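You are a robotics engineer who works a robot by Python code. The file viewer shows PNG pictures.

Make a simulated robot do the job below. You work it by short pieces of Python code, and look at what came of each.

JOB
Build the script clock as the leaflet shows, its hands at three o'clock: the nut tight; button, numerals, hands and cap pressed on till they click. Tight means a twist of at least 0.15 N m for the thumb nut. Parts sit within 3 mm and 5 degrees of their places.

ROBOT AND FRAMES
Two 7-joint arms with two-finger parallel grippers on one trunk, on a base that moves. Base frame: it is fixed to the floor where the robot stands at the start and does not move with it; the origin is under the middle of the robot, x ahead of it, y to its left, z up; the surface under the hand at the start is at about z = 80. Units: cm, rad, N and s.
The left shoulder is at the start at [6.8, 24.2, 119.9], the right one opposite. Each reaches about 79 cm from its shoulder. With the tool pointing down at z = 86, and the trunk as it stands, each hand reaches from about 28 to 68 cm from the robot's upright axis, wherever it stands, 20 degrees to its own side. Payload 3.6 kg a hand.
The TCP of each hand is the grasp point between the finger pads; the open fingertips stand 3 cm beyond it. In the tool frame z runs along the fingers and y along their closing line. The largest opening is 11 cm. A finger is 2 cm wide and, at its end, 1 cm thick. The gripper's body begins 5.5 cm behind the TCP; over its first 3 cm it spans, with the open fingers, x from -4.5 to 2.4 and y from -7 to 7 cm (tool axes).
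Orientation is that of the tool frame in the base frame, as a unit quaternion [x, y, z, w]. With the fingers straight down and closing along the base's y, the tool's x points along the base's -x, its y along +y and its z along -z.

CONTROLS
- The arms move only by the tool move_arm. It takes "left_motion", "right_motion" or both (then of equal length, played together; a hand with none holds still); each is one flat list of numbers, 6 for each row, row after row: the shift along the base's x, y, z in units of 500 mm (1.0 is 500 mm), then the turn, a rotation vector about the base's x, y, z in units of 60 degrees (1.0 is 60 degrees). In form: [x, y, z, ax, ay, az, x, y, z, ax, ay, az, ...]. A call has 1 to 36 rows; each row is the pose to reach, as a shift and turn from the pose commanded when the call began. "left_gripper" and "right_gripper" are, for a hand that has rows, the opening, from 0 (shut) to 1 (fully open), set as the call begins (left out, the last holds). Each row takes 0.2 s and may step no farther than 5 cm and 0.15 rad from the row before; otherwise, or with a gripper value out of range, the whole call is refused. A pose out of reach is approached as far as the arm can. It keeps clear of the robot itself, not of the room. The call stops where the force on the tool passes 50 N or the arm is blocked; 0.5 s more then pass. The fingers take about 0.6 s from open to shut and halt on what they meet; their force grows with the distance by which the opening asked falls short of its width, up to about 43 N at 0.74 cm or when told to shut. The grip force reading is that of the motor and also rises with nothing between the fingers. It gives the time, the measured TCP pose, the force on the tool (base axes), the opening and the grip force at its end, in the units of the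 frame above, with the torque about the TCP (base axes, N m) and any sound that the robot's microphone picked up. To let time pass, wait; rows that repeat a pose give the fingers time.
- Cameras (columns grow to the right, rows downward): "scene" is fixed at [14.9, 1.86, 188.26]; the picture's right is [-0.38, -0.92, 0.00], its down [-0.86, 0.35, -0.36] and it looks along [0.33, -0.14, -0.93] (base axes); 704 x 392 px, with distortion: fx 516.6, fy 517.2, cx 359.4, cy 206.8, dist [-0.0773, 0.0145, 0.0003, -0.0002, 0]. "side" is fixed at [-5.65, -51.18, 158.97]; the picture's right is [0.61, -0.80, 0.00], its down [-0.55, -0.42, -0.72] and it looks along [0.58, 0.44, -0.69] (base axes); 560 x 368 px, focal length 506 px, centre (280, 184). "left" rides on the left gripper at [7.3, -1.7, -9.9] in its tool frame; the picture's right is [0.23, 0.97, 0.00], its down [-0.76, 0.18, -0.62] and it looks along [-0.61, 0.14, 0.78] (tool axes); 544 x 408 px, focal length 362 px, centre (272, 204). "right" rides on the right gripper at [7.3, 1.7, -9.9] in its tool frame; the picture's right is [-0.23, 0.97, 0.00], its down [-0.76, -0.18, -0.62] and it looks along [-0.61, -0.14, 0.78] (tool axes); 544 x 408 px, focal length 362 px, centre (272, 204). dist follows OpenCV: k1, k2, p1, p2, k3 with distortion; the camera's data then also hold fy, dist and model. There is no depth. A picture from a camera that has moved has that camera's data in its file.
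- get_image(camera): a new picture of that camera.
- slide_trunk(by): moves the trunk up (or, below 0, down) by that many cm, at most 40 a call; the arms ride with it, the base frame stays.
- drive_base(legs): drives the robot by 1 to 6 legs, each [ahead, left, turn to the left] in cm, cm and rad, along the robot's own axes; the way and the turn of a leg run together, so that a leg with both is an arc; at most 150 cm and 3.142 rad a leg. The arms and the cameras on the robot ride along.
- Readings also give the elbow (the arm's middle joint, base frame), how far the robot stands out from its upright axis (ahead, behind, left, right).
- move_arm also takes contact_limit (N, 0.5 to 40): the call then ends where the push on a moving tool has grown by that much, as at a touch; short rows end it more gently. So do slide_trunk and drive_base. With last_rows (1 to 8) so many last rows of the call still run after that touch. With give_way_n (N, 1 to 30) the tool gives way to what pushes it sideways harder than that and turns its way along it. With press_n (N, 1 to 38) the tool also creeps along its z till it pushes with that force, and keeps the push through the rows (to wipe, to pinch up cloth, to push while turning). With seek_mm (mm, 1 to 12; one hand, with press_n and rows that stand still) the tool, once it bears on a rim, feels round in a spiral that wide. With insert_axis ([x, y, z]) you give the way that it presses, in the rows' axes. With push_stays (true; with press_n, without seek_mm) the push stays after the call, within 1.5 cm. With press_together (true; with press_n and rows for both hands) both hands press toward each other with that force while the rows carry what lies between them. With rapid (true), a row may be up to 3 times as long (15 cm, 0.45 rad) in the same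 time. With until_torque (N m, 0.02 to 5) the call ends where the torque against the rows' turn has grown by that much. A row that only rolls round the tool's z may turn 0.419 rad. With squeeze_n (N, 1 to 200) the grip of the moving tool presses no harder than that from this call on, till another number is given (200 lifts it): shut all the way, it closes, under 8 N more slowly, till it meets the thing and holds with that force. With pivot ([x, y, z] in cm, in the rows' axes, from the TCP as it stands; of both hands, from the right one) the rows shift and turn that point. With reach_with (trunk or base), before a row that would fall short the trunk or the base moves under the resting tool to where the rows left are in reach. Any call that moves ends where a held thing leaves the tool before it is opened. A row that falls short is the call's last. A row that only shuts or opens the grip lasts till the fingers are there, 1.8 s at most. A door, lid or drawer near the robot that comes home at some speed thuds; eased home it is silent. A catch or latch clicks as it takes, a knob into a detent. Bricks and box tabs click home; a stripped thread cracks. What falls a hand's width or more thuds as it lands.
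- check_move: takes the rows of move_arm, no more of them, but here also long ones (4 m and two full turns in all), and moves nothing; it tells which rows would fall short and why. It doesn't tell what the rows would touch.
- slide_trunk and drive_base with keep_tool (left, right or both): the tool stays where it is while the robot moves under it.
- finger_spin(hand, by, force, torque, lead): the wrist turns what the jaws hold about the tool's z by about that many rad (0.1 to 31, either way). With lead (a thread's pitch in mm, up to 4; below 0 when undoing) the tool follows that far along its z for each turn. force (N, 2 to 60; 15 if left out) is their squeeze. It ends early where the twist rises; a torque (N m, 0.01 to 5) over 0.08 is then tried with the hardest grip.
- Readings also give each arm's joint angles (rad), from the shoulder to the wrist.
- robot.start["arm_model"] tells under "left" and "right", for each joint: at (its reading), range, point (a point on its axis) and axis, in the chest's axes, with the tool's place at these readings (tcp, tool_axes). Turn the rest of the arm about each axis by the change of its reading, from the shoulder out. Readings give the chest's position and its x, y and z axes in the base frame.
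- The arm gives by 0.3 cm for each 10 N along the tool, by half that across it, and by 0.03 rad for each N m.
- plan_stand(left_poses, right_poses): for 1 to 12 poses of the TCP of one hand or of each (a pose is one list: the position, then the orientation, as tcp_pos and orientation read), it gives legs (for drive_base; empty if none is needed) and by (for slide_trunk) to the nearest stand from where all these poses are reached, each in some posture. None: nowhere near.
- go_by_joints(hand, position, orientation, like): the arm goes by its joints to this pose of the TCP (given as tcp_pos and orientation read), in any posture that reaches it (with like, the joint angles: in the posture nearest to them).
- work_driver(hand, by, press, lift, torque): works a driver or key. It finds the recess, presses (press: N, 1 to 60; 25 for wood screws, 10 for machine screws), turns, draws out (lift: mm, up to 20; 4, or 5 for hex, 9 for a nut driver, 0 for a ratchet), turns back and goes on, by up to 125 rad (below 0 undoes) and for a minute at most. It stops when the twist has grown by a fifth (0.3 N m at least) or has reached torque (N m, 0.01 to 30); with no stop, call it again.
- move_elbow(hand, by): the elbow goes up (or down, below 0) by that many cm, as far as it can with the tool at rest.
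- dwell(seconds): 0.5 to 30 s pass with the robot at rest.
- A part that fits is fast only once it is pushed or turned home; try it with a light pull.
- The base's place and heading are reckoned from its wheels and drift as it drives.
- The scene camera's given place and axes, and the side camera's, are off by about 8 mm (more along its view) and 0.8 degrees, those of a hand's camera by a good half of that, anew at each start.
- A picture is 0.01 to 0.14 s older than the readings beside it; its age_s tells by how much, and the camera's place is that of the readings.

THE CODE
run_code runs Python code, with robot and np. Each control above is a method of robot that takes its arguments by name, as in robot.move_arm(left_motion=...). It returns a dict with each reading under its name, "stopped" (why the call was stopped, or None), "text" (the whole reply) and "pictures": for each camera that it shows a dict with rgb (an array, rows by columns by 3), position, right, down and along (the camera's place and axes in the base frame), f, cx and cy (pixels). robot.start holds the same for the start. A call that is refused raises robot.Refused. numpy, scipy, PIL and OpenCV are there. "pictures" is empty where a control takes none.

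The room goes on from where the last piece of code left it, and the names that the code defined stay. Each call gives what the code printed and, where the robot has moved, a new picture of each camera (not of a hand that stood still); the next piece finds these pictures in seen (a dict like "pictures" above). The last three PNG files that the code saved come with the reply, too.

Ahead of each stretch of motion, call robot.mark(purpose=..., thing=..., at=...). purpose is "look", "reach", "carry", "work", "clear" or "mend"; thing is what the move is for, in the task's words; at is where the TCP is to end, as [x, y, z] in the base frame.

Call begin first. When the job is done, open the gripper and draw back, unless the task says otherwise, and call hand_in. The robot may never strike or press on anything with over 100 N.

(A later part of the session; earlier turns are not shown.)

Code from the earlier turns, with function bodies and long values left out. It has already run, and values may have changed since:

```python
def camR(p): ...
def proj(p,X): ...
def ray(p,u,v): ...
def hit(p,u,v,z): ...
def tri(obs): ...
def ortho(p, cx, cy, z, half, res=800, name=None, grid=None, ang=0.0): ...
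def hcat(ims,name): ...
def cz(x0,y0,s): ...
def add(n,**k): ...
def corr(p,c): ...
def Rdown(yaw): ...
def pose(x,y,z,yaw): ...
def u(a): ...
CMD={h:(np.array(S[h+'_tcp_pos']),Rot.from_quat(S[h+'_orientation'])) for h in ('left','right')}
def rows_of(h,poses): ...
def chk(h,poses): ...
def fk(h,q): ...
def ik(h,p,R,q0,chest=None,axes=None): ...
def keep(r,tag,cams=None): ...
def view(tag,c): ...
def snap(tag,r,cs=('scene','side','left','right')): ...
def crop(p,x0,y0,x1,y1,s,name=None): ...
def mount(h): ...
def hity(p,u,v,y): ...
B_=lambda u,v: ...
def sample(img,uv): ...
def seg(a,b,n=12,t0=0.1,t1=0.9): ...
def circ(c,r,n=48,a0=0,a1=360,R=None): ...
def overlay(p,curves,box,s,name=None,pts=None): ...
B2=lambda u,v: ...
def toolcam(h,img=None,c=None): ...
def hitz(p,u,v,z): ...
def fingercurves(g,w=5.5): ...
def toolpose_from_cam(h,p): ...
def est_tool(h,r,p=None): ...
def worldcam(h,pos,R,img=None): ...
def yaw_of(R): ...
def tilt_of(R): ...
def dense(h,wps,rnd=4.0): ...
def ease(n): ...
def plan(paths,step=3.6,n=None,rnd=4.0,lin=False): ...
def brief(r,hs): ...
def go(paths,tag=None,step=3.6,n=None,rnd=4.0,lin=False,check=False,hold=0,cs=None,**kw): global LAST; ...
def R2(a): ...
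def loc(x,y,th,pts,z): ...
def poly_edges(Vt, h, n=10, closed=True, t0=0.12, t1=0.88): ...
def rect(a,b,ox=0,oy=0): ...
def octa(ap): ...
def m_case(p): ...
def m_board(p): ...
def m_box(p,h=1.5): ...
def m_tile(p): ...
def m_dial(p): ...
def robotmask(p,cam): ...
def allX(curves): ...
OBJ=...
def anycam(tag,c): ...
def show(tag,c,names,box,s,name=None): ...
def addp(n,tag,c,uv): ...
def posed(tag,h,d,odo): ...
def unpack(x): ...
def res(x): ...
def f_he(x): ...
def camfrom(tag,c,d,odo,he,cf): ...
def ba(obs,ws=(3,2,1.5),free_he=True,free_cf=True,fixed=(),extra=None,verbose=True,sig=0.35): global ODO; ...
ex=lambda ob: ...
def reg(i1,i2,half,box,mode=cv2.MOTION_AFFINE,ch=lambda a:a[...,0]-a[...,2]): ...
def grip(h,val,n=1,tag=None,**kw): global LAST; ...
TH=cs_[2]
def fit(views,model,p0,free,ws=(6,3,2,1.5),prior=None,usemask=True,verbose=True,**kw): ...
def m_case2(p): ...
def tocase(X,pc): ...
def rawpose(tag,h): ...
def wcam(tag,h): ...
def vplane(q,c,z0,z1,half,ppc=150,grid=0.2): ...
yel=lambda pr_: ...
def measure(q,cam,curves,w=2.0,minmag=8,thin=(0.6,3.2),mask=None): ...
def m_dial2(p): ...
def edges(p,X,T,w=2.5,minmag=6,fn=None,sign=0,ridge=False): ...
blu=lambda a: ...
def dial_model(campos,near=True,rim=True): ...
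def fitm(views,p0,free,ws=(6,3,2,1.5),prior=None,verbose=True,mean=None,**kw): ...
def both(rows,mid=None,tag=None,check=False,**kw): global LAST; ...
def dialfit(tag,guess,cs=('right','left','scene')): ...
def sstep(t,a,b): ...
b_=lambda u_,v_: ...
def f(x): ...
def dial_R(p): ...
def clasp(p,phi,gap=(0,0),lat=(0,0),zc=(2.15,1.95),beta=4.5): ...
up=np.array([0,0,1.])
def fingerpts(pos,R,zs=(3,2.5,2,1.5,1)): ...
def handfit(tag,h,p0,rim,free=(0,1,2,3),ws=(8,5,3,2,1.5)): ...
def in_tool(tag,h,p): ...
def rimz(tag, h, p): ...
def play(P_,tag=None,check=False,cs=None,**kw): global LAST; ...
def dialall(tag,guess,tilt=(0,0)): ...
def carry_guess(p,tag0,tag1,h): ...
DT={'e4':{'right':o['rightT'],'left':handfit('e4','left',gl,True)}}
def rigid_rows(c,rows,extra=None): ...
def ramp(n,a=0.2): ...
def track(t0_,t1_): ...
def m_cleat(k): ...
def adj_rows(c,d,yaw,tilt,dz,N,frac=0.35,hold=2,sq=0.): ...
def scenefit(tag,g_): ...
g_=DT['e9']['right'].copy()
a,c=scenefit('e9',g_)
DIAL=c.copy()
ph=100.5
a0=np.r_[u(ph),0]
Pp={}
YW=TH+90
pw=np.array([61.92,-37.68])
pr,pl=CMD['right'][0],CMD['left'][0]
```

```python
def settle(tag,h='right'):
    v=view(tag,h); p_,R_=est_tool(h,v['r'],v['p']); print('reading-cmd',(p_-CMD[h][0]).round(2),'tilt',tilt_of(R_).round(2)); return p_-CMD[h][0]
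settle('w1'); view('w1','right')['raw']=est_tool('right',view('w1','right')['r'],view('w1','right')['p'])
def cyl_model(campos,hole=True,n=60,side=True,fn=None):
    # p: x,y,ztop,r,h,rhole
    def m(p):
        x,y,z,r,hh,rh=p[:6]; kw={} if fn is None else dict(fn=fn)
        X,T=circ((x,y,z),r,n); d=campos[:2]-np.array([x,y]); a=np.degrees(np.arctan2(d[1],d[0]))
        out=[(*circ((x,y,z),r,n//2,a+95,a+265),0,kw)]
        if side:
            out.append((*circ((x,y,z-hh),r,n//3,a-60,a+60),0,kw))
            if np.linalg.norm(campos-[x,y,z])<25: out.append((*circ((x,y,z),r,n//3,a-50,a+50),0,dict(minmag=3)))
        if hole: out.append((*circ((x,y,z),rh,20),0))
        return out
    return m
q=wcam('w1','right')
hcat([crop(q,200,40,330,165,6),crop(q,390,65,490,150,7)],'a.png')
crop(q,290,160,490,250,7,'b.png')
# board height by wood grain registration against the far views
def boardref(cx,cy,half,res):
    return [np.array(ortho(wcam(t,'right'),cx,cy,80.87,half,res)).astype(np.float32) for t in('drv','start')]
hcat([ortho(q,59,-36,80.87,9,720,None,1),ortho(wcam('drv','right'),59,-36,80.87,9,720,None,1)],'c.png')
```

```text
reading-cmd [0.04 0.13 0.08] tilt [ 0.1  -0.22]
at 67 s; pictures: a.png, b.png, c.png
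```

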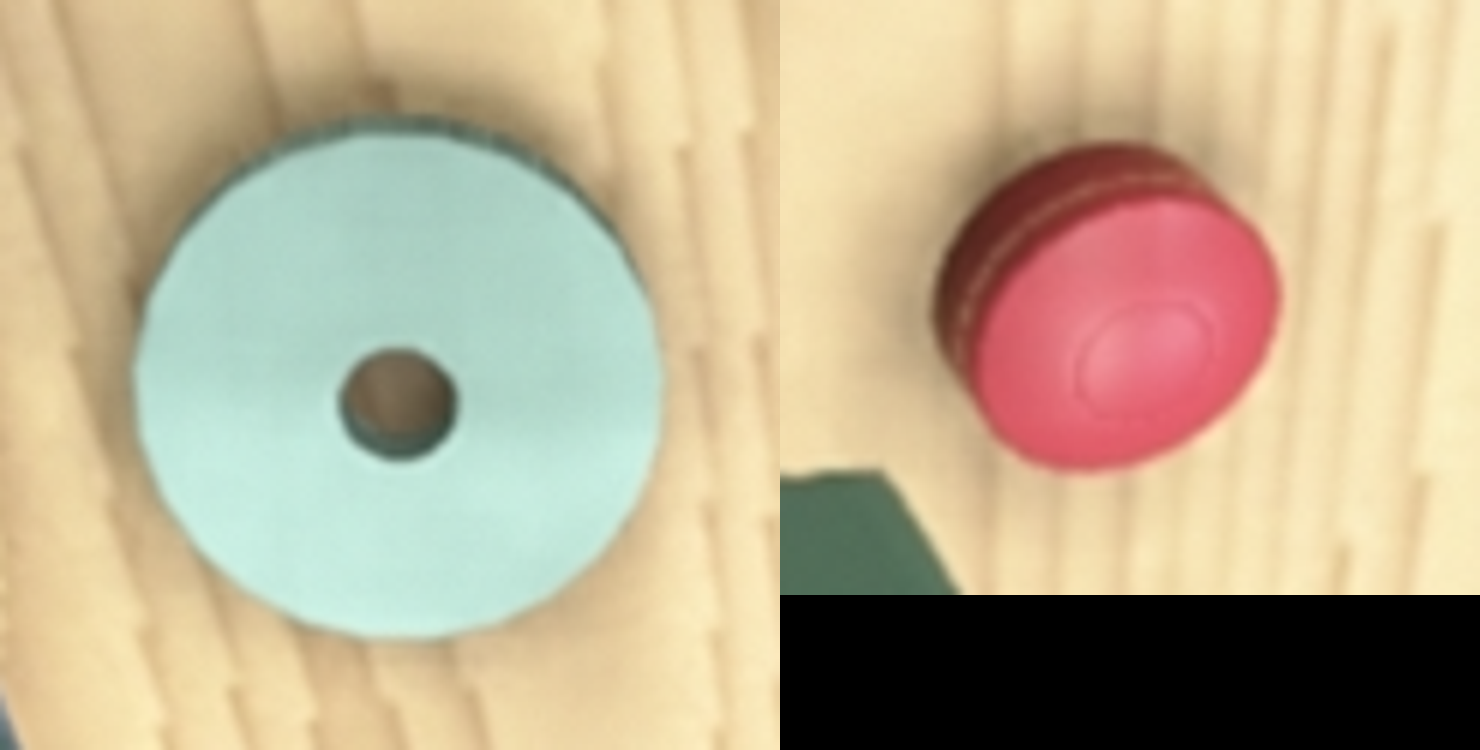

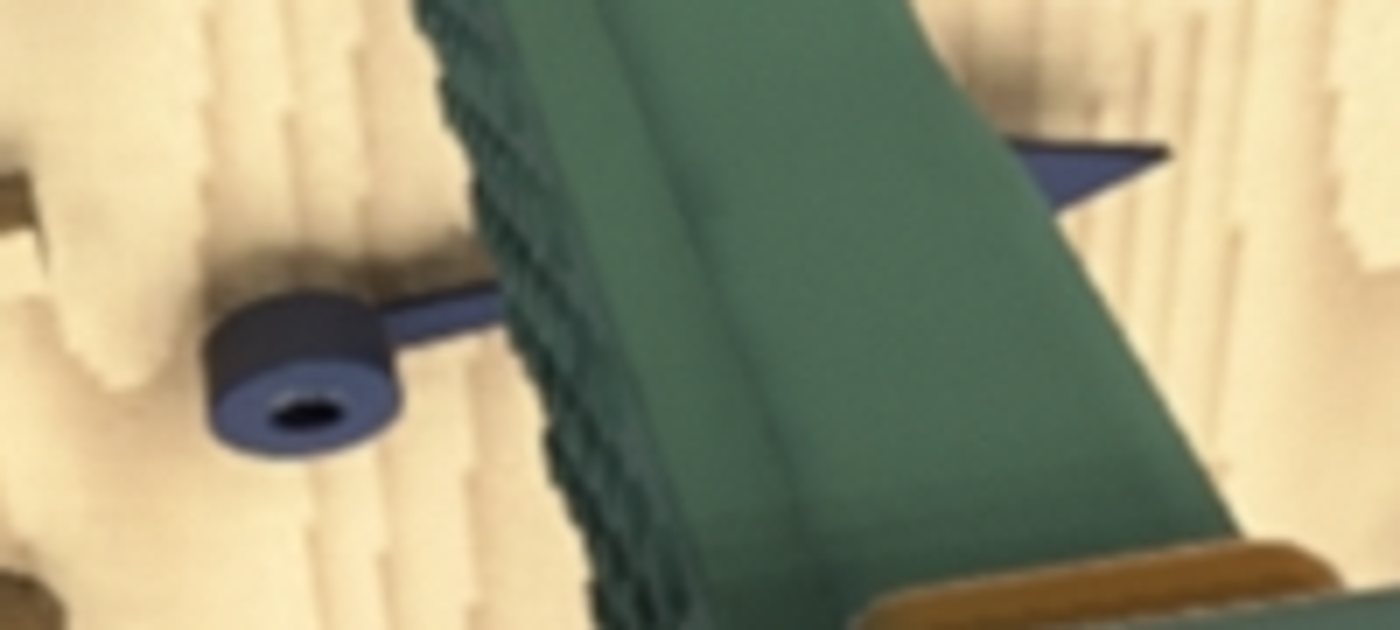

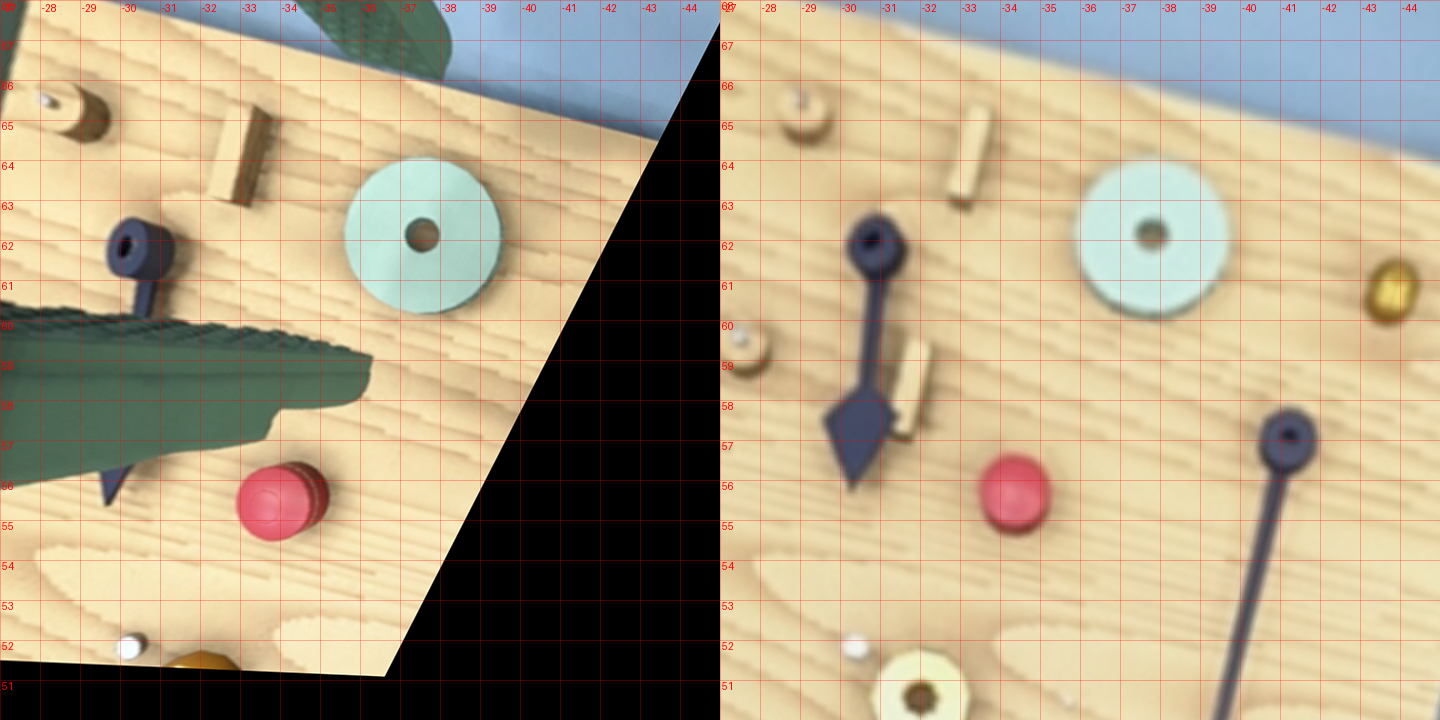

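```python
def V_(k,mk,mask=True):
    q=anycam(*k); return (q,k[1],mk(q['position']),mask)
W0=np.array([62.0,-37.7,81.2,1.9,0.33,0.43])
Wf=fitm([V_(k,cyl_model,False) for k in[('drv','right'),('start','right'),('start','side'),('start','scene')]],W0,[0,1,2,3,5],ws=(3,2,1.5))
Ww=fitm([V_(('w1','right'),cyl_model,False)],Wf,[0,1,3,4,5],ws=(6,3,2,1.5))
Wj=fitm([V_(k,cyl_model,False) for k in[('w1','right'),('drv','right'),('start','right')]],Ww,[0,1,2,3,4,5],ws=(3,2,1.5))
overlay(q,[allX(cyl_model(q['position'])(Ww))],(200,40,330,165),6,'a.png')
```

```text
[ 61.836 -37.779  81.511   1.772   0.378] sd [0.018 0.006 0.027 0.005 0.008] [(70, 0.21), (70, 0.23), (70, 0.2), (70, 0.21)]
[ 61.973 -37.799   1.855   0.006   0.416] sd [0.002 0.002 0.002 0.016 0.003] [(90, 0.09)]
[ 62.041 -37.682  81.193   1.893   0.019   0.424] sd [0.005 0.006 0.018 0.003 0.015 0.003] [(90, 0.09), (70, 0.7), (70, 0.41)]
at 67 s; pictures: a.png
```

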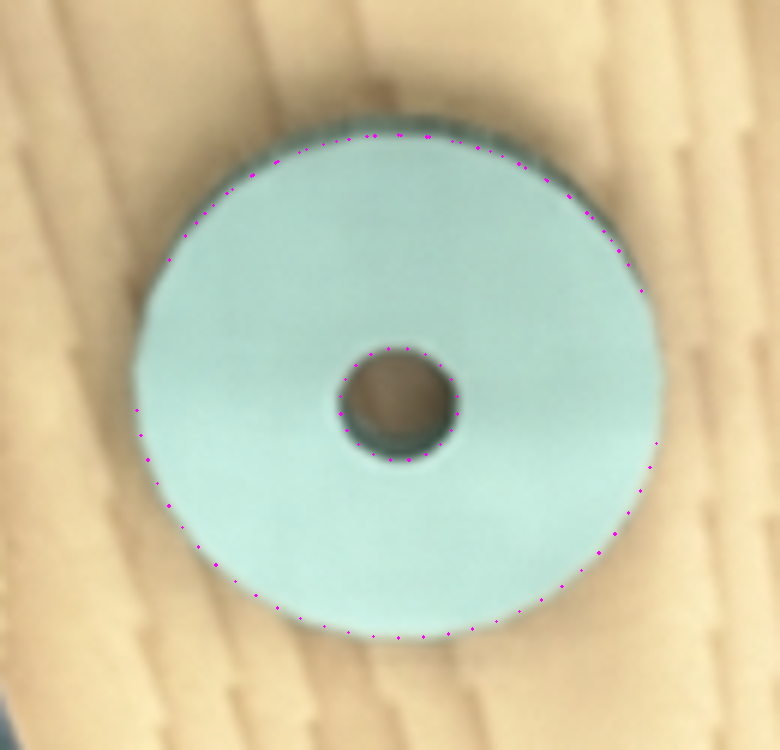

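```python
Ww=fitm([V_(('w1','right'),lambda c:cyl_model(c,side=False),False)],np.r_[62.03,-37.7,81.25,1.89,0.4,0.425],[0,1,3,5],ws=(3,2,1.5))
def toward(tag,xy,z,R=None):
    """commanded position that brings the TCP to xy,z as measured in view tag"""
    pos=view(tag,'right')['pose'][0]; c=view(tag,'right')['cmd'][0]
    d=pos-c; return np.r_[np.array(xy)-d[:2],z-d[2]*0.6]
p=toward('w1',Ww[:2],83.92); print(p)
robot.mark(purpose='reach',thing='washer',at=[float(v) for v in p])
r=go({'right':[(p+[0,0,2],Rdown(YW)),(p,Rdown(YW))]},n=6,rnd=0.5,contact_limit=4)
r=grip('right',0.0,tag='w2',squeeze_n=15)
```

```text
[ 62.033 -37.699   1.886   0.424] sd [0.003 0.004 0.004 0.003] [(50, 0.08)]
[ 61.995 -37.826  83.874]
t=69.1 stopped=None
 right: pos [61.93, -37.72, 83.93] cmd [ 62.   -37.83  83.87] yaw 75.8 tilt [ 0.1 -0.3] F [-0.4, -0.2, 1.6] M [-0.01, 0.02, 0.03] w 5.47 gf 0.0 q [1.175, 0.85, -1.185, 1.047, 1.778, -1.648, -0.672]
 right joints allow a turn about the tool's z of: [3.665, -2.269]
t=70.9 stopped=None
 right: pos [61.91, -37.72, 83.92] cmd [ 62.   -37.83  83.87] yaw 75.8 tilt [-0.1  0.1] F [0.3, 0.0, 1.7] M [0.03, -0.01, 0.0] w 3.7 gf 12.1 q [1.173, 0.852, -1.183, 1.047, 1.78, -1.648, -0.674]
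 right joints allow a turn about the tool's z of: [3.665, -2.269]
at 71 s; pictures: scene, right, side
```

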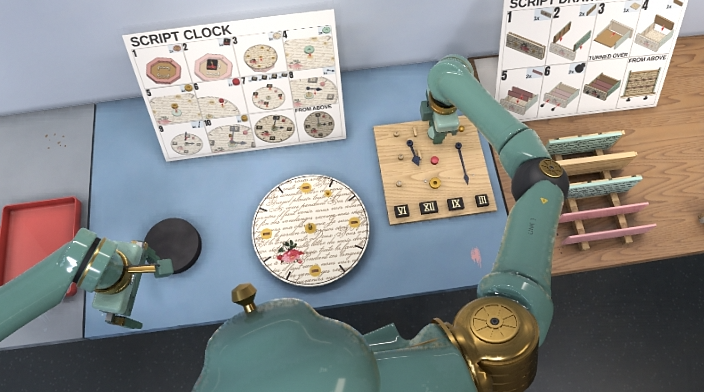

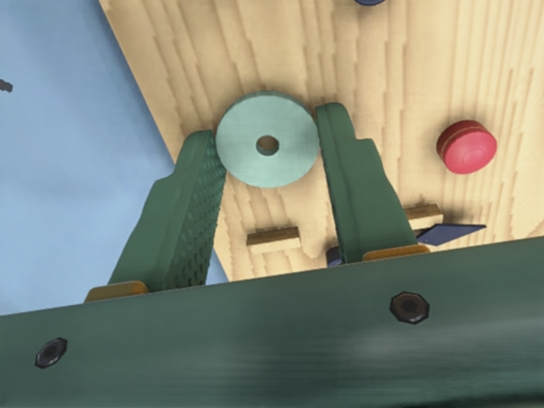

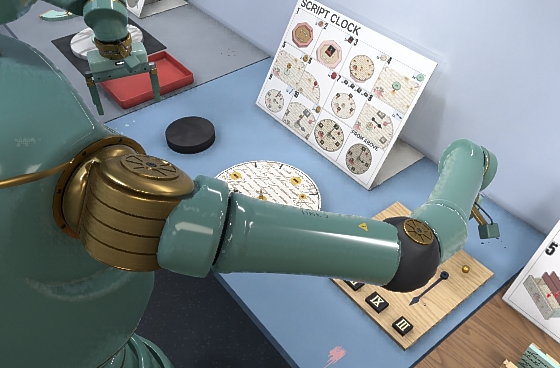

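```python
SP=np.array([50.61,-2.79])
robot.mark(purpose='carry',thing='washer',at=[*map(float,SP),85.5])
p0=CMD['right'][0]
r=go({'right':[((p0[0],p0[1],90.3),Rdown(YW)),((SP[0],SP[1]-0.05,90.6),Rdown(YW)),((SP[0],SP[1]-0.05,89.3),Rdown(YW))]},'w3',rnd=3.2)
def dialhere(tag,free=(0,1,2,3),ws=(8,5,3,2,1.5)):
    q=wcam(tag,'right'); print('dial',end=' '); return fitm([(q,'right',dial_model(q['position'],True,False))],DIAL,list(free),ws=ws)
d3=dialhere('w3'); q=wcam('w3','right'); pos,R=view('w3','right')['pose']; print(pos,tilt_of(R))
Wh=fitm([(q,'right',cyl_model(q['position'],side=False),False)],np.r_[pos[:2],pos[2]-2.62,1.886,0.4,0.424],[0,1,2],ws=(6,3,2,1.5))
overlay(q,[allX(cyl_model(q['position'])(Wh)),allX(dial_model(q['position'],True,False)(d3))],(0,0,544,320),2.8,'a.png')
```

```text
t=74.5 stopped=None
 right: pos [50.53, -2.65, 89.43] cmd [50.61 -2.84 89.3 ] yaw 75.6 tilt [-0.2  0. ] F [-0.5, 0.1, 0.9] M [-0.01, 0.01, 0.03] w 3.7 gf 12.8 q [1.325, 0.497, -1.475, 1.827, 1.843, -1.911, 0.604]
 right joints allow a turn about the tool's z of: [2.443, -3.84]
dial [ 50.56   -2.644 -14.41   82.418] sd [0.002 0.002 0.012 0.003] [(244, 0.14)]
[50.54  -2.786 89.366] [-0.113 -0.039]
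[50.577 -2.732 86.605] sd [0.01  0.017 0.027] [(45, 0.11)]
at 75 s; pictures: scene, right, side, a.png
```

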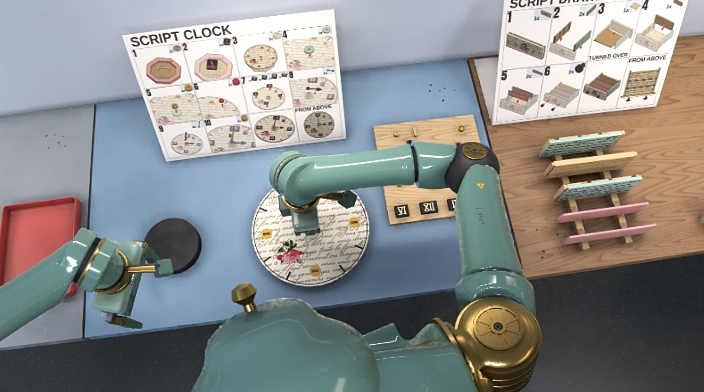

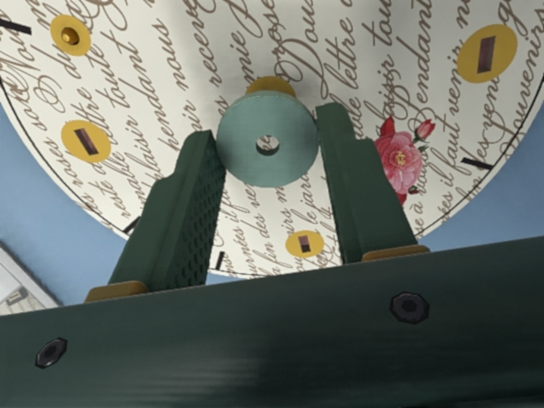

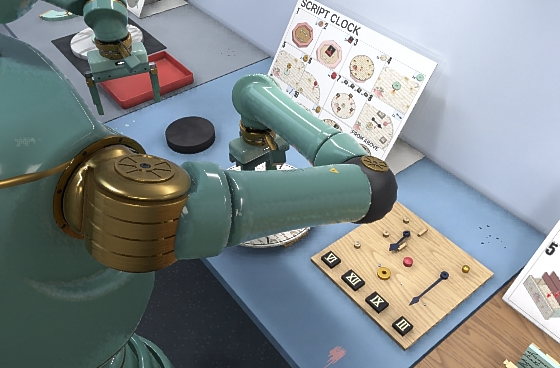

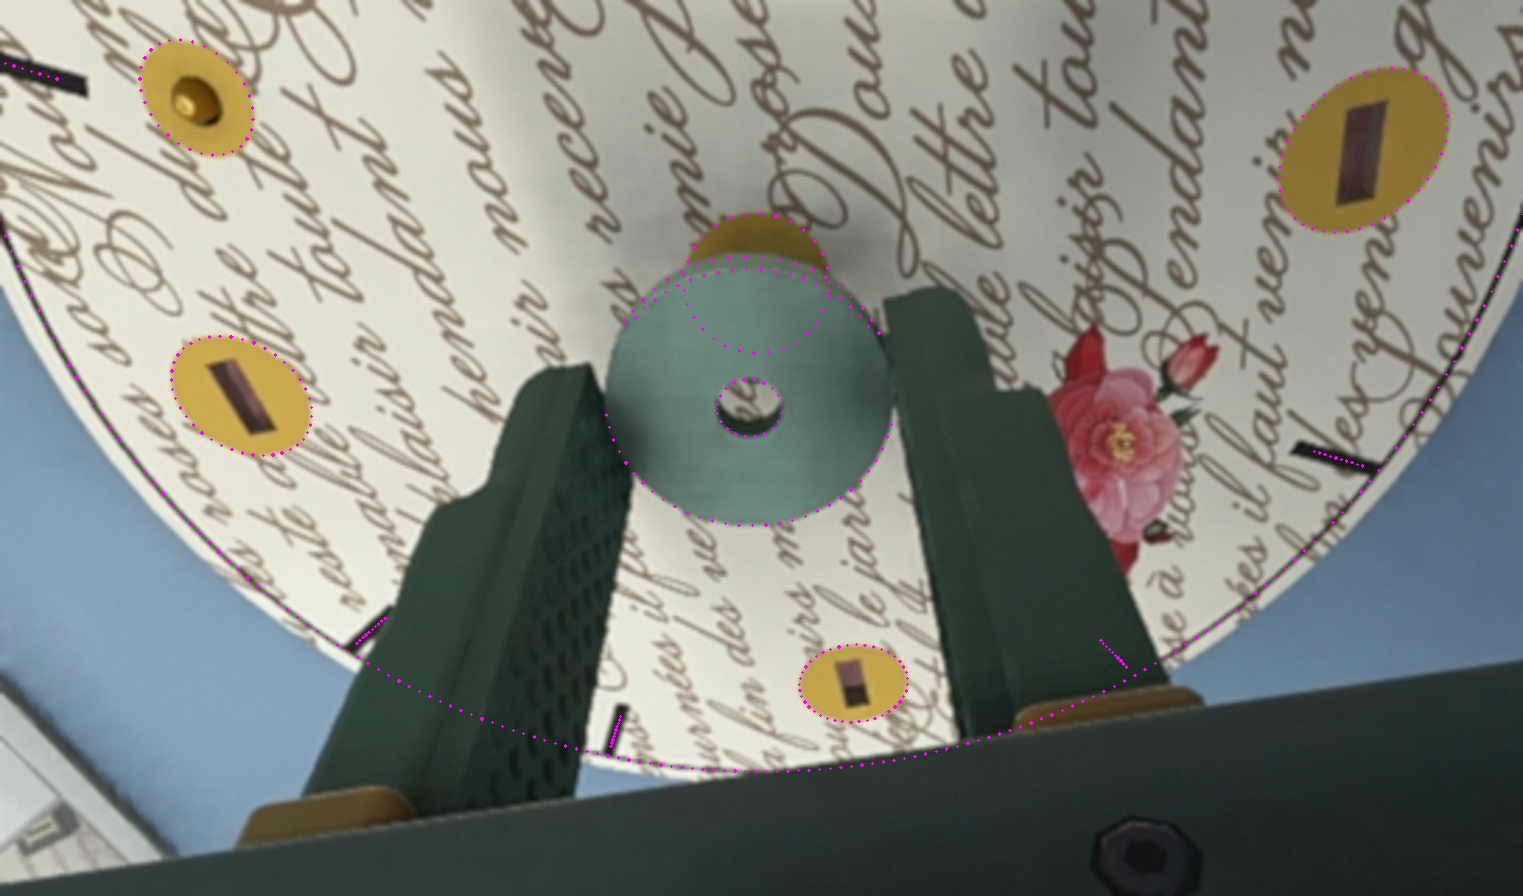

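```python
p0=CMD['right'][0]; d=np.array([-0.01,0.135,0])
r=go({'right':[(p0+d+[0,0,-0.5],Rdown(YW)),(p0+d+[0,0,-4.0],Rdown(YW))]},'w4',n=10,rnd=0.2,contact_limit=4)
d4=dialhere('w4'); pos,R=view('w4','right')['pose']; print('TCP over dial',pos[2]-d4[3],pos[:2]-d4[:2])
crop(view('w4','right')['p'],170,60,370,240,5,'a.png')
```

```text
t=76.6 stopped=stopped in row 8 (right hand): the force on the tool changed by as much as was asked; the commanded pose now lies on the row's line, as far along as the tool got
 right: pos [50.55, -2.61, 86.97] cmd [50.55 -2.61 86.97] yaw 75.8 tilt [-0.1  0.2] F [-1.5, 0.0, -0.4] M [-0.02, 0.0, -0.04] w 3.7 gf 12.0 q [1.272, 0.483, -1.48, 1.791, 1.768, -1.871, 0.565]
 right joints allow a turn about the tool's z of: [2.443, -3.665]
 stopped in row 8 (right hand): the force on the tool changed by as much as was asked; the commanded pose now lies on the row's line, as far along as the tool got
dial [ 50.593  -2.621 -14.446  82.527] sd [0.002 0.002 0.012 0.003] [(167, 0.17)]
TCP over dial 4.442522083990696 [-0.048  0.018]
at 77 s; pictures: scene, right, side, a.png
```

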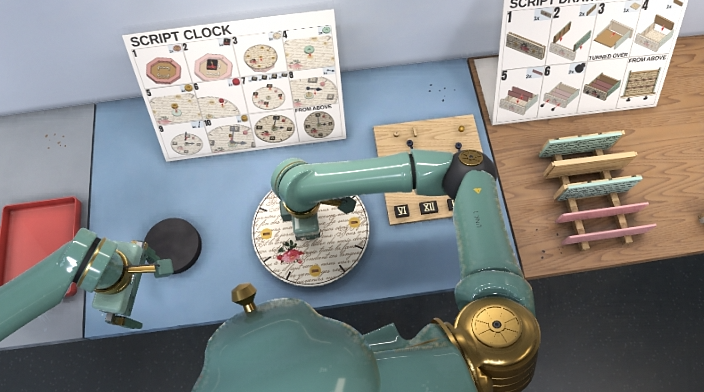

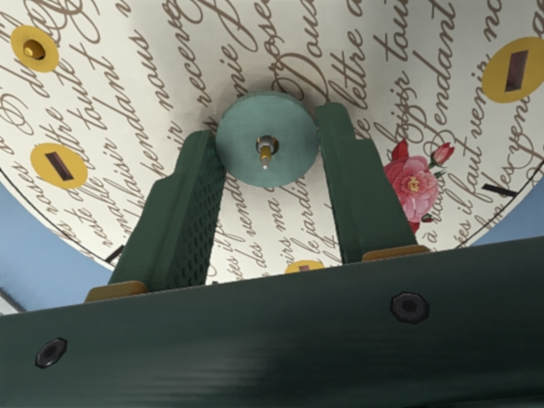

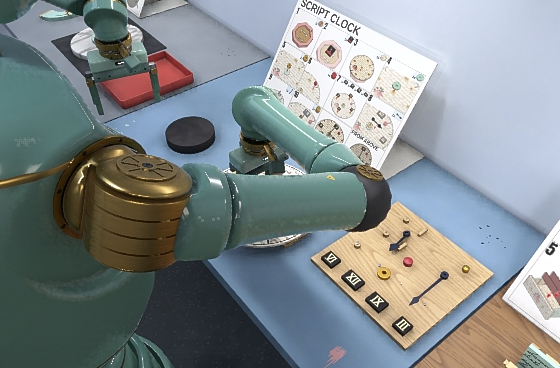

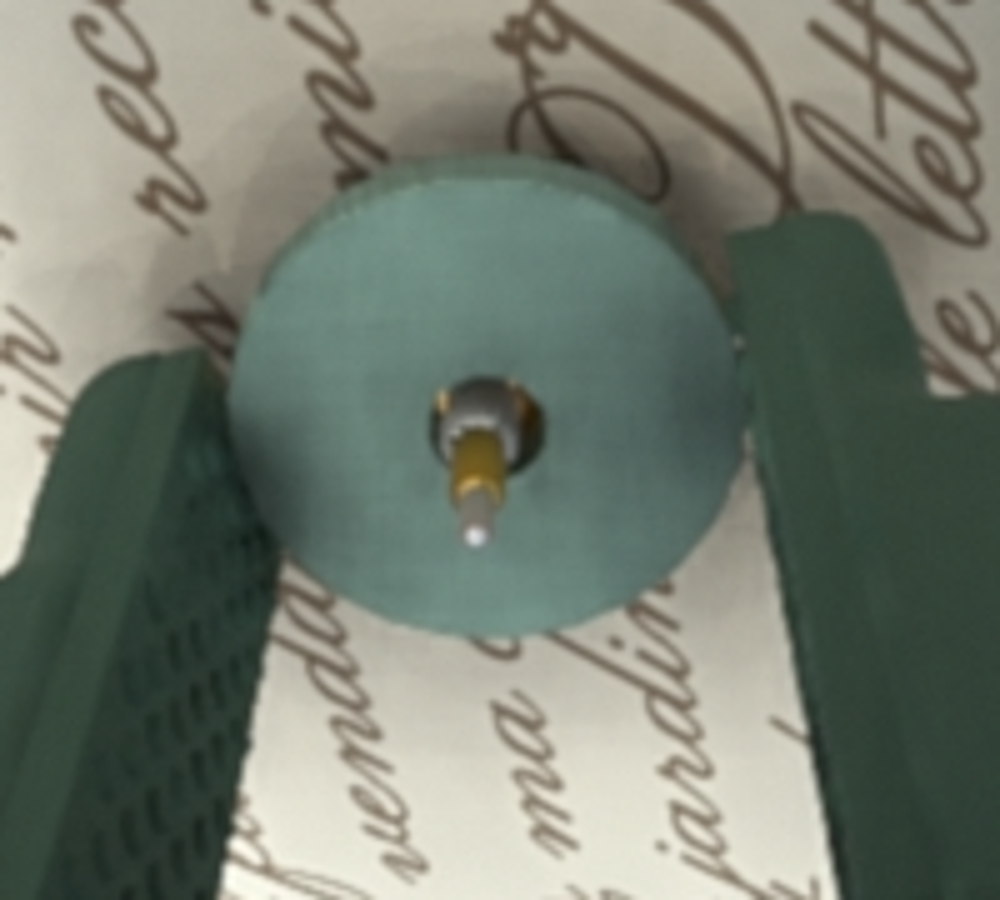

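```python
q=wcam('w4','right'); t=cz(170,60,5)
Wh=fitm([(q,'right',lambda p:cyl_model(q['position'],side=False)(p)[:1]+[(*circ(p[:3],p[3],20,np.degrees(np.arctan2(*(q['position']-p[:3])[1::-1]))-50,np.degrees(np.arctan2(*(q['position']-p[:3])[1::-1]))+50),0,dict(minmag=3))],False)],np.r_[pos[:2],pos[2]-2.65,1.87,0.4,0.42],[0,1,3],ws=(3,2,1.5))
for dz in(3.2,3.3): print(dz,hit(q,*t(476,537),d4[3]+dz)[:2]-d4[:2])
print('washer-dial',Wh[:2]-d4[:2])
vplane(q,d4,83.6,86.4,1.0,250,0.1).save('a.png')
```

```text
[50.554 -2.611  1.88 ] sd [0.004 0.003 0.002] [(46, 0.21)]
3.2 [0.022 0.009]
3.3 [-0.01  -0.047]
washer-dial [-0.039  0.01 ]
at 77 s; pictures: a.png
```

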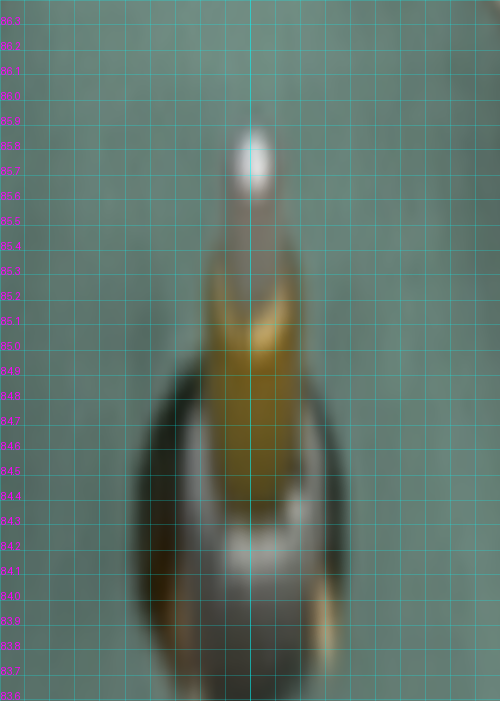

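```python
CMD['right']=(np.array([50.60,-2.705,86.9]),Rdown(YW))
p0=CMD['right'][0]; d=np.array([0.045,-0.028,0])
r=go({'right':[(p0+d+[0,0,0.02],Rdown(YW)),(p0+d+[0,0,-1.6],Rdown(YW))]},'w5',n=8,rnd=0.02,contact_limit=5)
d5=dialhere('w5'); pos,R=view('w5','right')['pose']; print('TCP over dial',pos[2]-d5[3],pos[:2]-d5[:2])
crop(view('w5','right')['p'],170,60,370,240,5,'a.png')
```

```text
t=78.8 stopped=stopped in row 8 (right hand): the force on the tool changed by as much as was asked; the commanded pose now lies on the row's line, as far along as the tool got
 right: pos [50.65, -2.55, 85.71] cmd [50.65 -2.55 85.71] yaw 75.8 tilt [-0.1  0.1] F [0.2, 0.7, 2.2] M [0.05, 0.0, -0.01] w 3.7 gf 12.1 q [1.244, 0.482, -1.482, 1.768, 1.73, -1.847, 0.538]
 right joints allow a turn about the tool's z of: [2.443, -3.491]
 stopped in row 8 (right hand): the force on the tool changed by as much as was asked; the commanded pose now lies on the row's line, as far along as the tool got
dial [ 50.66   -2.603 -14.46   82.504] sd [0.002 0.003 0.013 0.003] [(116, 0.13)]
TCP over dial 3.1803935633648024 [ 0.045 -0.028]
at 79 s; pictures: scene, right, side, a.png
```

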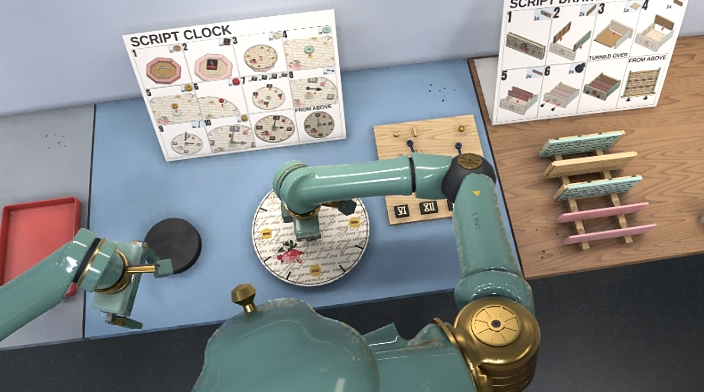

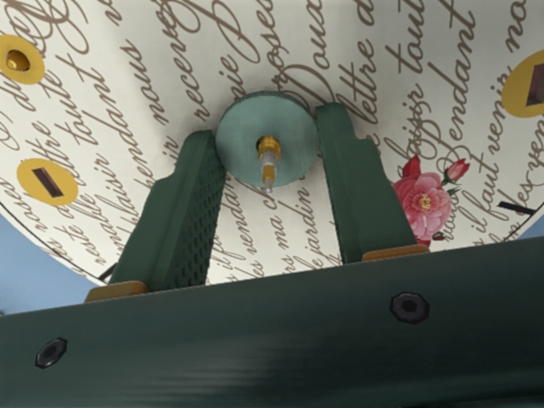

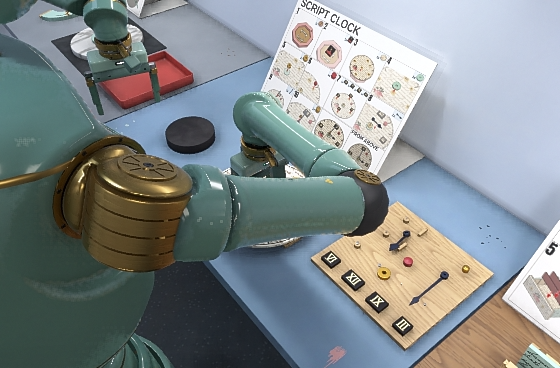

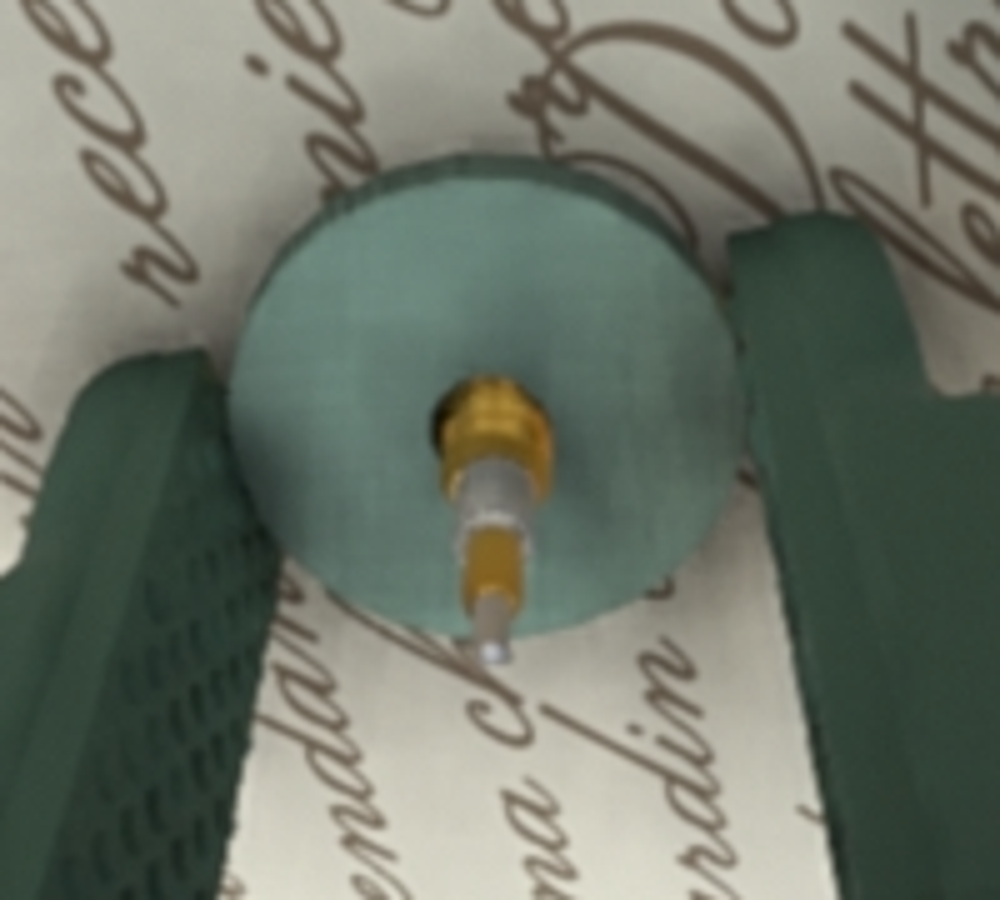

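```python
CMD['right']=(np.array([50.645,-2.73,85.6]),Rdown(YW)); p0=CMD['right'][0]
robot.mark(purpose='clear',thing='washer',at=[50.6,-2.7,90.0])
r=grip('right',0.42)
pn=np.array([50.33,-32.05])
robot.mark(purpose='reach',thing='thumb nut',at=[*map(float,pn),84.0])
r=go({'right':[((p0[0],p0[1],91.5),Rdown(YW)),((*pn,89.8),Rdown(YW)),((*pn,86.6),Rdown(YW))]},'n1',rnd=2.4,right_gripper=0.37)
settle('n1'); q=wcam('n1','right'); crop(q,200,50,340,180,7,'a.png')
```

```text
t=79.4 stopped=None
 right: pos [50.57, -2.77, 85.66] cmd [50.64 -2.73 85.6 ] yaw 75.8 tilt [-0.1  0.1] F [0.0, 1.6, 1.3] M [0.01, -0.01, 0.03] w 4.59 gf 0.0 q [1.244, 0.483, -1.484, 1.772, 1.73, -1.847, 0.541]
 right joints allow a turn about the tool's z of: [2.443, -3.491]
t=82.8 stopped=None
 right: pos [50.24, -32.03, 86.75] cmd [ 50.33 -32.05  86.6 ] yaw 75.6 tilt [-0.   0.3] F [0.5, 0.0, 1.0] M [-0.03, 0.0, 0.01] w 4.04 gf 0.0 q [1.121, 1.197, -1.302, 1.803, 1.785, -1.607, -0.239]
 right joints allow a turn about the tool's z of: [3.142, -2.793]
reading-cmd [-0.08  0.04  0.06] tilt [-0.06  0.23]
at 83 s; pictures: scene, right, side, a.png
```

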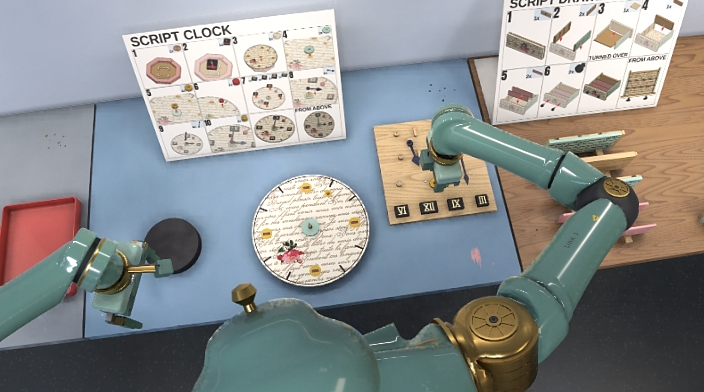

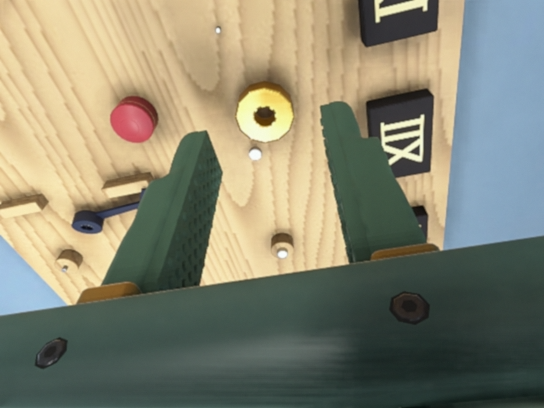

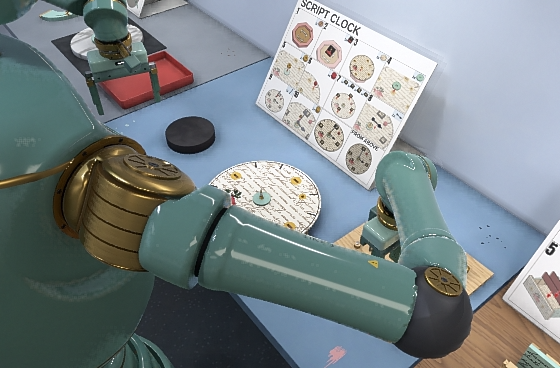

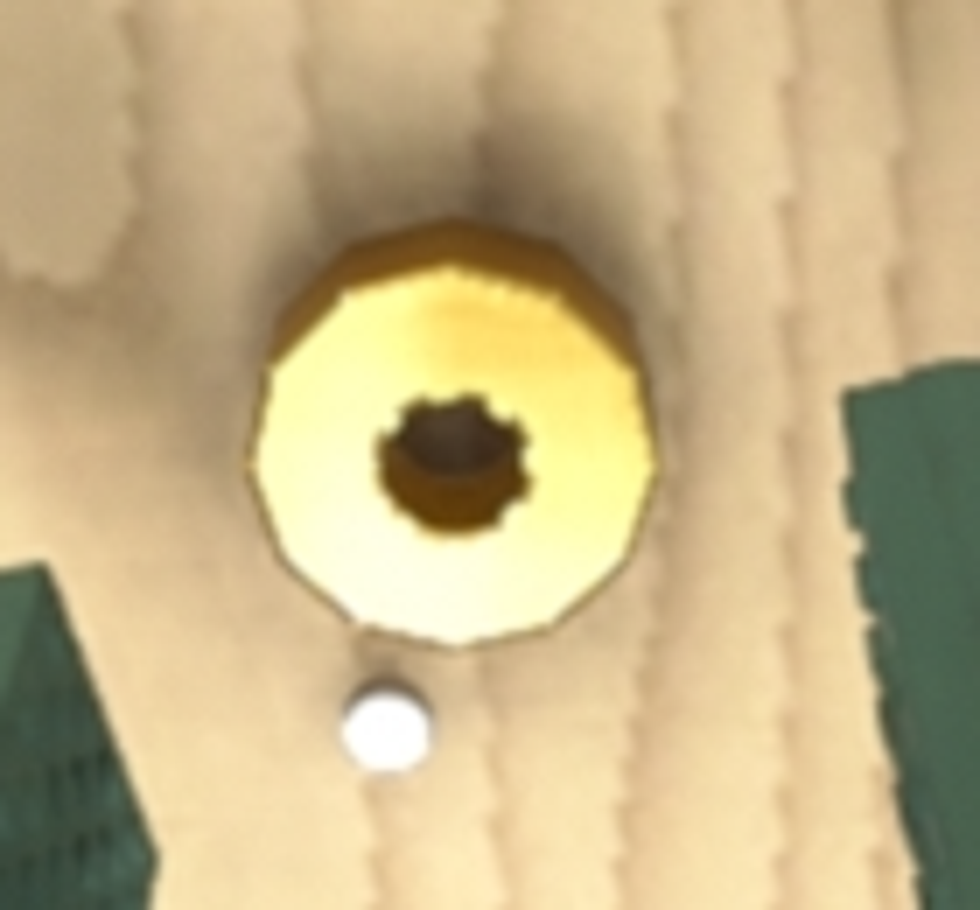

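```python
pos,R=view('n1','right')['pose']; print(pos)
tx=fit([(q,'right')],m_tile,OBJ['XII'][1],[0,1,2,3],ws=(6,3,2,1.5),minmag=3)
def nut_model(campos):
    def m(p):
        x,y,z,r,hh,th=p; a=np.radians(th+30*np.arange(12)); Vt=np.c_[x+r*np.cos(a),y+r*np.sin(a),np.full(12,z)]; out=[]
        for i in range(12):
            X,T=seg(Vt[i],Vt[(i+1)%12],4,.25,.75); out.append((X,T,hh)); N=np.array([T[0,1],-T[0,0],0]); d=campos-X[0]
            if nvis[i]: out.append((X-[0,0,hh],T,0))
        return out
    return m
t=cz(200,50,7); Vv=np.array([hit(q,*t(*a),81.57) for a in[(660,465),(455,650),(247,465),(452,265)]]); c_=Vv.mean(0); th=np.degrees(np.arctan2(*(Vv[0]-Vv[2])[1::-1])); print(c_,np.linalg.norm(Vv-c_,axis=1),th)
av=np.degrees(np.arctan2(*(q['position']-c_)[1::-1])); nvis=[np.cos(np.radians(th+30*i+15-av))>0.6 for i in range(12)]
N1=fitm([(q,'right',nut_model(q['position']))],np.r_[c_,1.2,0.7,th],[0,1,3,4,5],ws=(3,2,1.5))
overlay(q,[allX(nut_model(q['position'])(N1)),allX(m_tile(tx))],(200,50,460,200),5,'a.png')
```

```text
[ 50.277 -32.026  86.637]
[ 45.664 -28.262 -14.19   81.516   1.265   1.87 ] sd [0.007 0.021 0.222 0.032] n 31 med 0.09
[ 50.414 -32.102  81.57 ] [1.225 1.231 1.226 1.216] 152.68307221300014
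[ 50.412 -32.106   1.189   0.876 152.57 ] sd [0.003 0.003 0.002 0.018 1.016] [(60, 0.15)]
at 83 s; pictures: a.png
```

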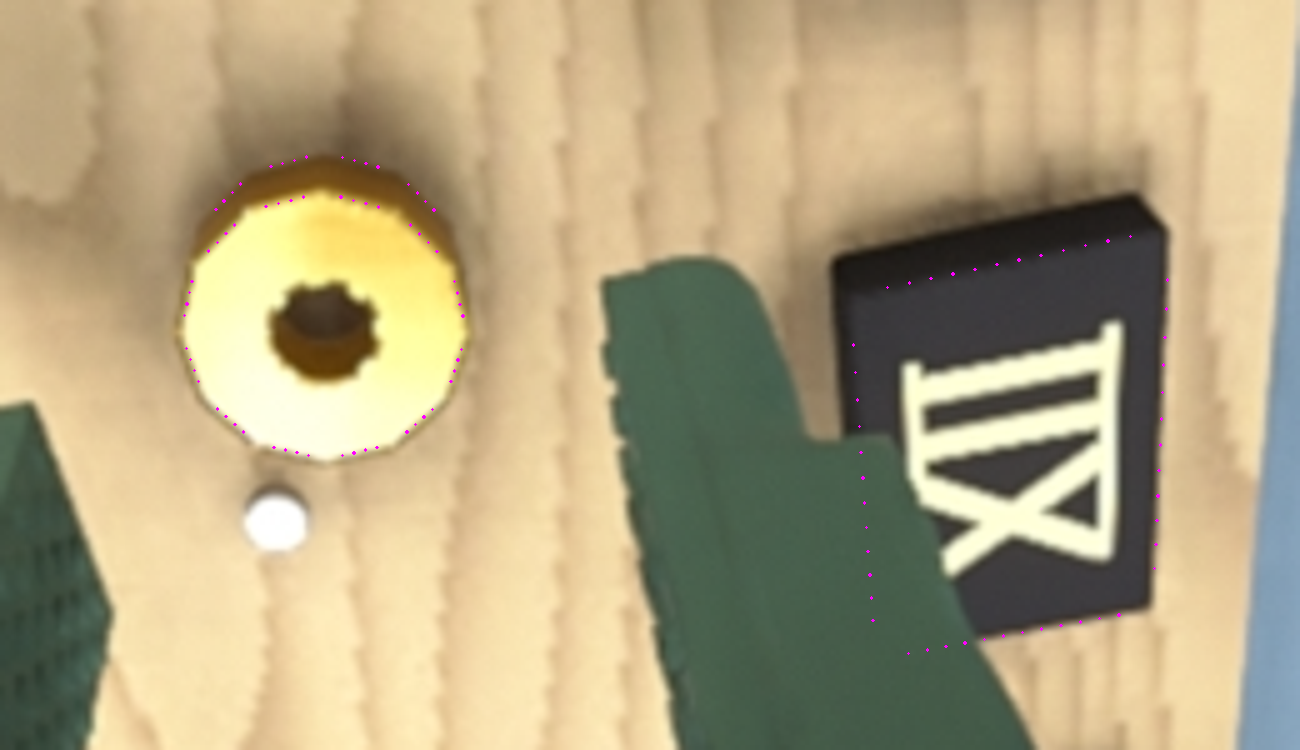

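```python
p=toward('n1',[50.40,-32.12],84.1); print(p); Rn=Rdown(YW+1.5)
robot.mark(purpose='reach',thing='thumb nut',at=[float(v) for v in p])
r=go({'right':[(p+[0,0,1.6],Rn),(p,Rn)]},n=4,rnd=0.5)
r=grip('right',0.0,tag='n2',squeeze_n=22)
if 2.0<r['right_grip_width']<2.6:
    robot.mark(purpose='carry',thing='thumb nut',at=[*map(float,SP),87.1])
    r=go({'right':[((p[0],p[1],90.3),Rn),((50.66,-2.72,91.0),Rdown(YW)),((50.66,-2.72,89.5),Rdown(YW))]},'n3',rnd=3.2)
    d3=dialhere('n3'); q=wcam('n3','right'); pos,R=view('n3','right')['pose']; print(pos,tilt_of(R),pos[:2]-d3[:2],pos[2]-d3[3])
    hcat([crop(wcam('n2','right'),200,50,340,200,6),crop(q,200,50,340,200,6)],'a.png')
```

```text
[ 50.453 -32.144  84.078]
t=83.9 stopped=None
 right: pos [50.39, -31.98, 84.14] cmd [ 50.45 -32.14  84.08] yaw 76.9 tilt [0.3 0.1] F [-0.4, -0.3, -0.1] M [0.02, 0.01, 0.02] w 4.04 gf 0.0 q [1.07, 1.171, -1.309, 1.761, 1.716, -1.536, -0.297]
 right joints allow a turn about the tool's z of: [3.316, -2.618]
t=85.1 stopped=None
 right: pos [50.47, -32.03, 84.22] cmd [ 50.45 -32.14  84.08] yaw 76.9 tilt [ 0.2 -0. ] F [-0.3, 0.3, -0.2] M [-0.04, -0.02, 0.01] w 2.31 gf 19.6 q [1.072, 1.169, -1.309, 1.758, 1.719, -1.541, -0.297]
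 right joints allow a turn about the tool's z of: [3.316, -2.618]
t=88.3 stopped=None
 right: pos [50.65, -2.47, 89.45] cmd [50.66 -2.72 89.5 ] yaw 75.9 tilt [0.2 0.1] F [-0.8, -0.4, -0.3] M [0.01, 0.03, -0.01] w 2.31 gf 19.4 q [1.335, 0.492, -1.484, 1.822, 1.841, -1.899, 0.602]
 right joints allow a turn about the tool's z of: [2.443, -3.84]
dial [ 50.588  -2.678 -14.37   82.493] sd [0.002 0.002 0.011 0.003] [(223, 0.14)]
[50.658 -2.592 89.496] [0.135 0.103] [0.07  0.087] 7.002615769862288
at 88 s; pictures: scene, right, side, a.png
```

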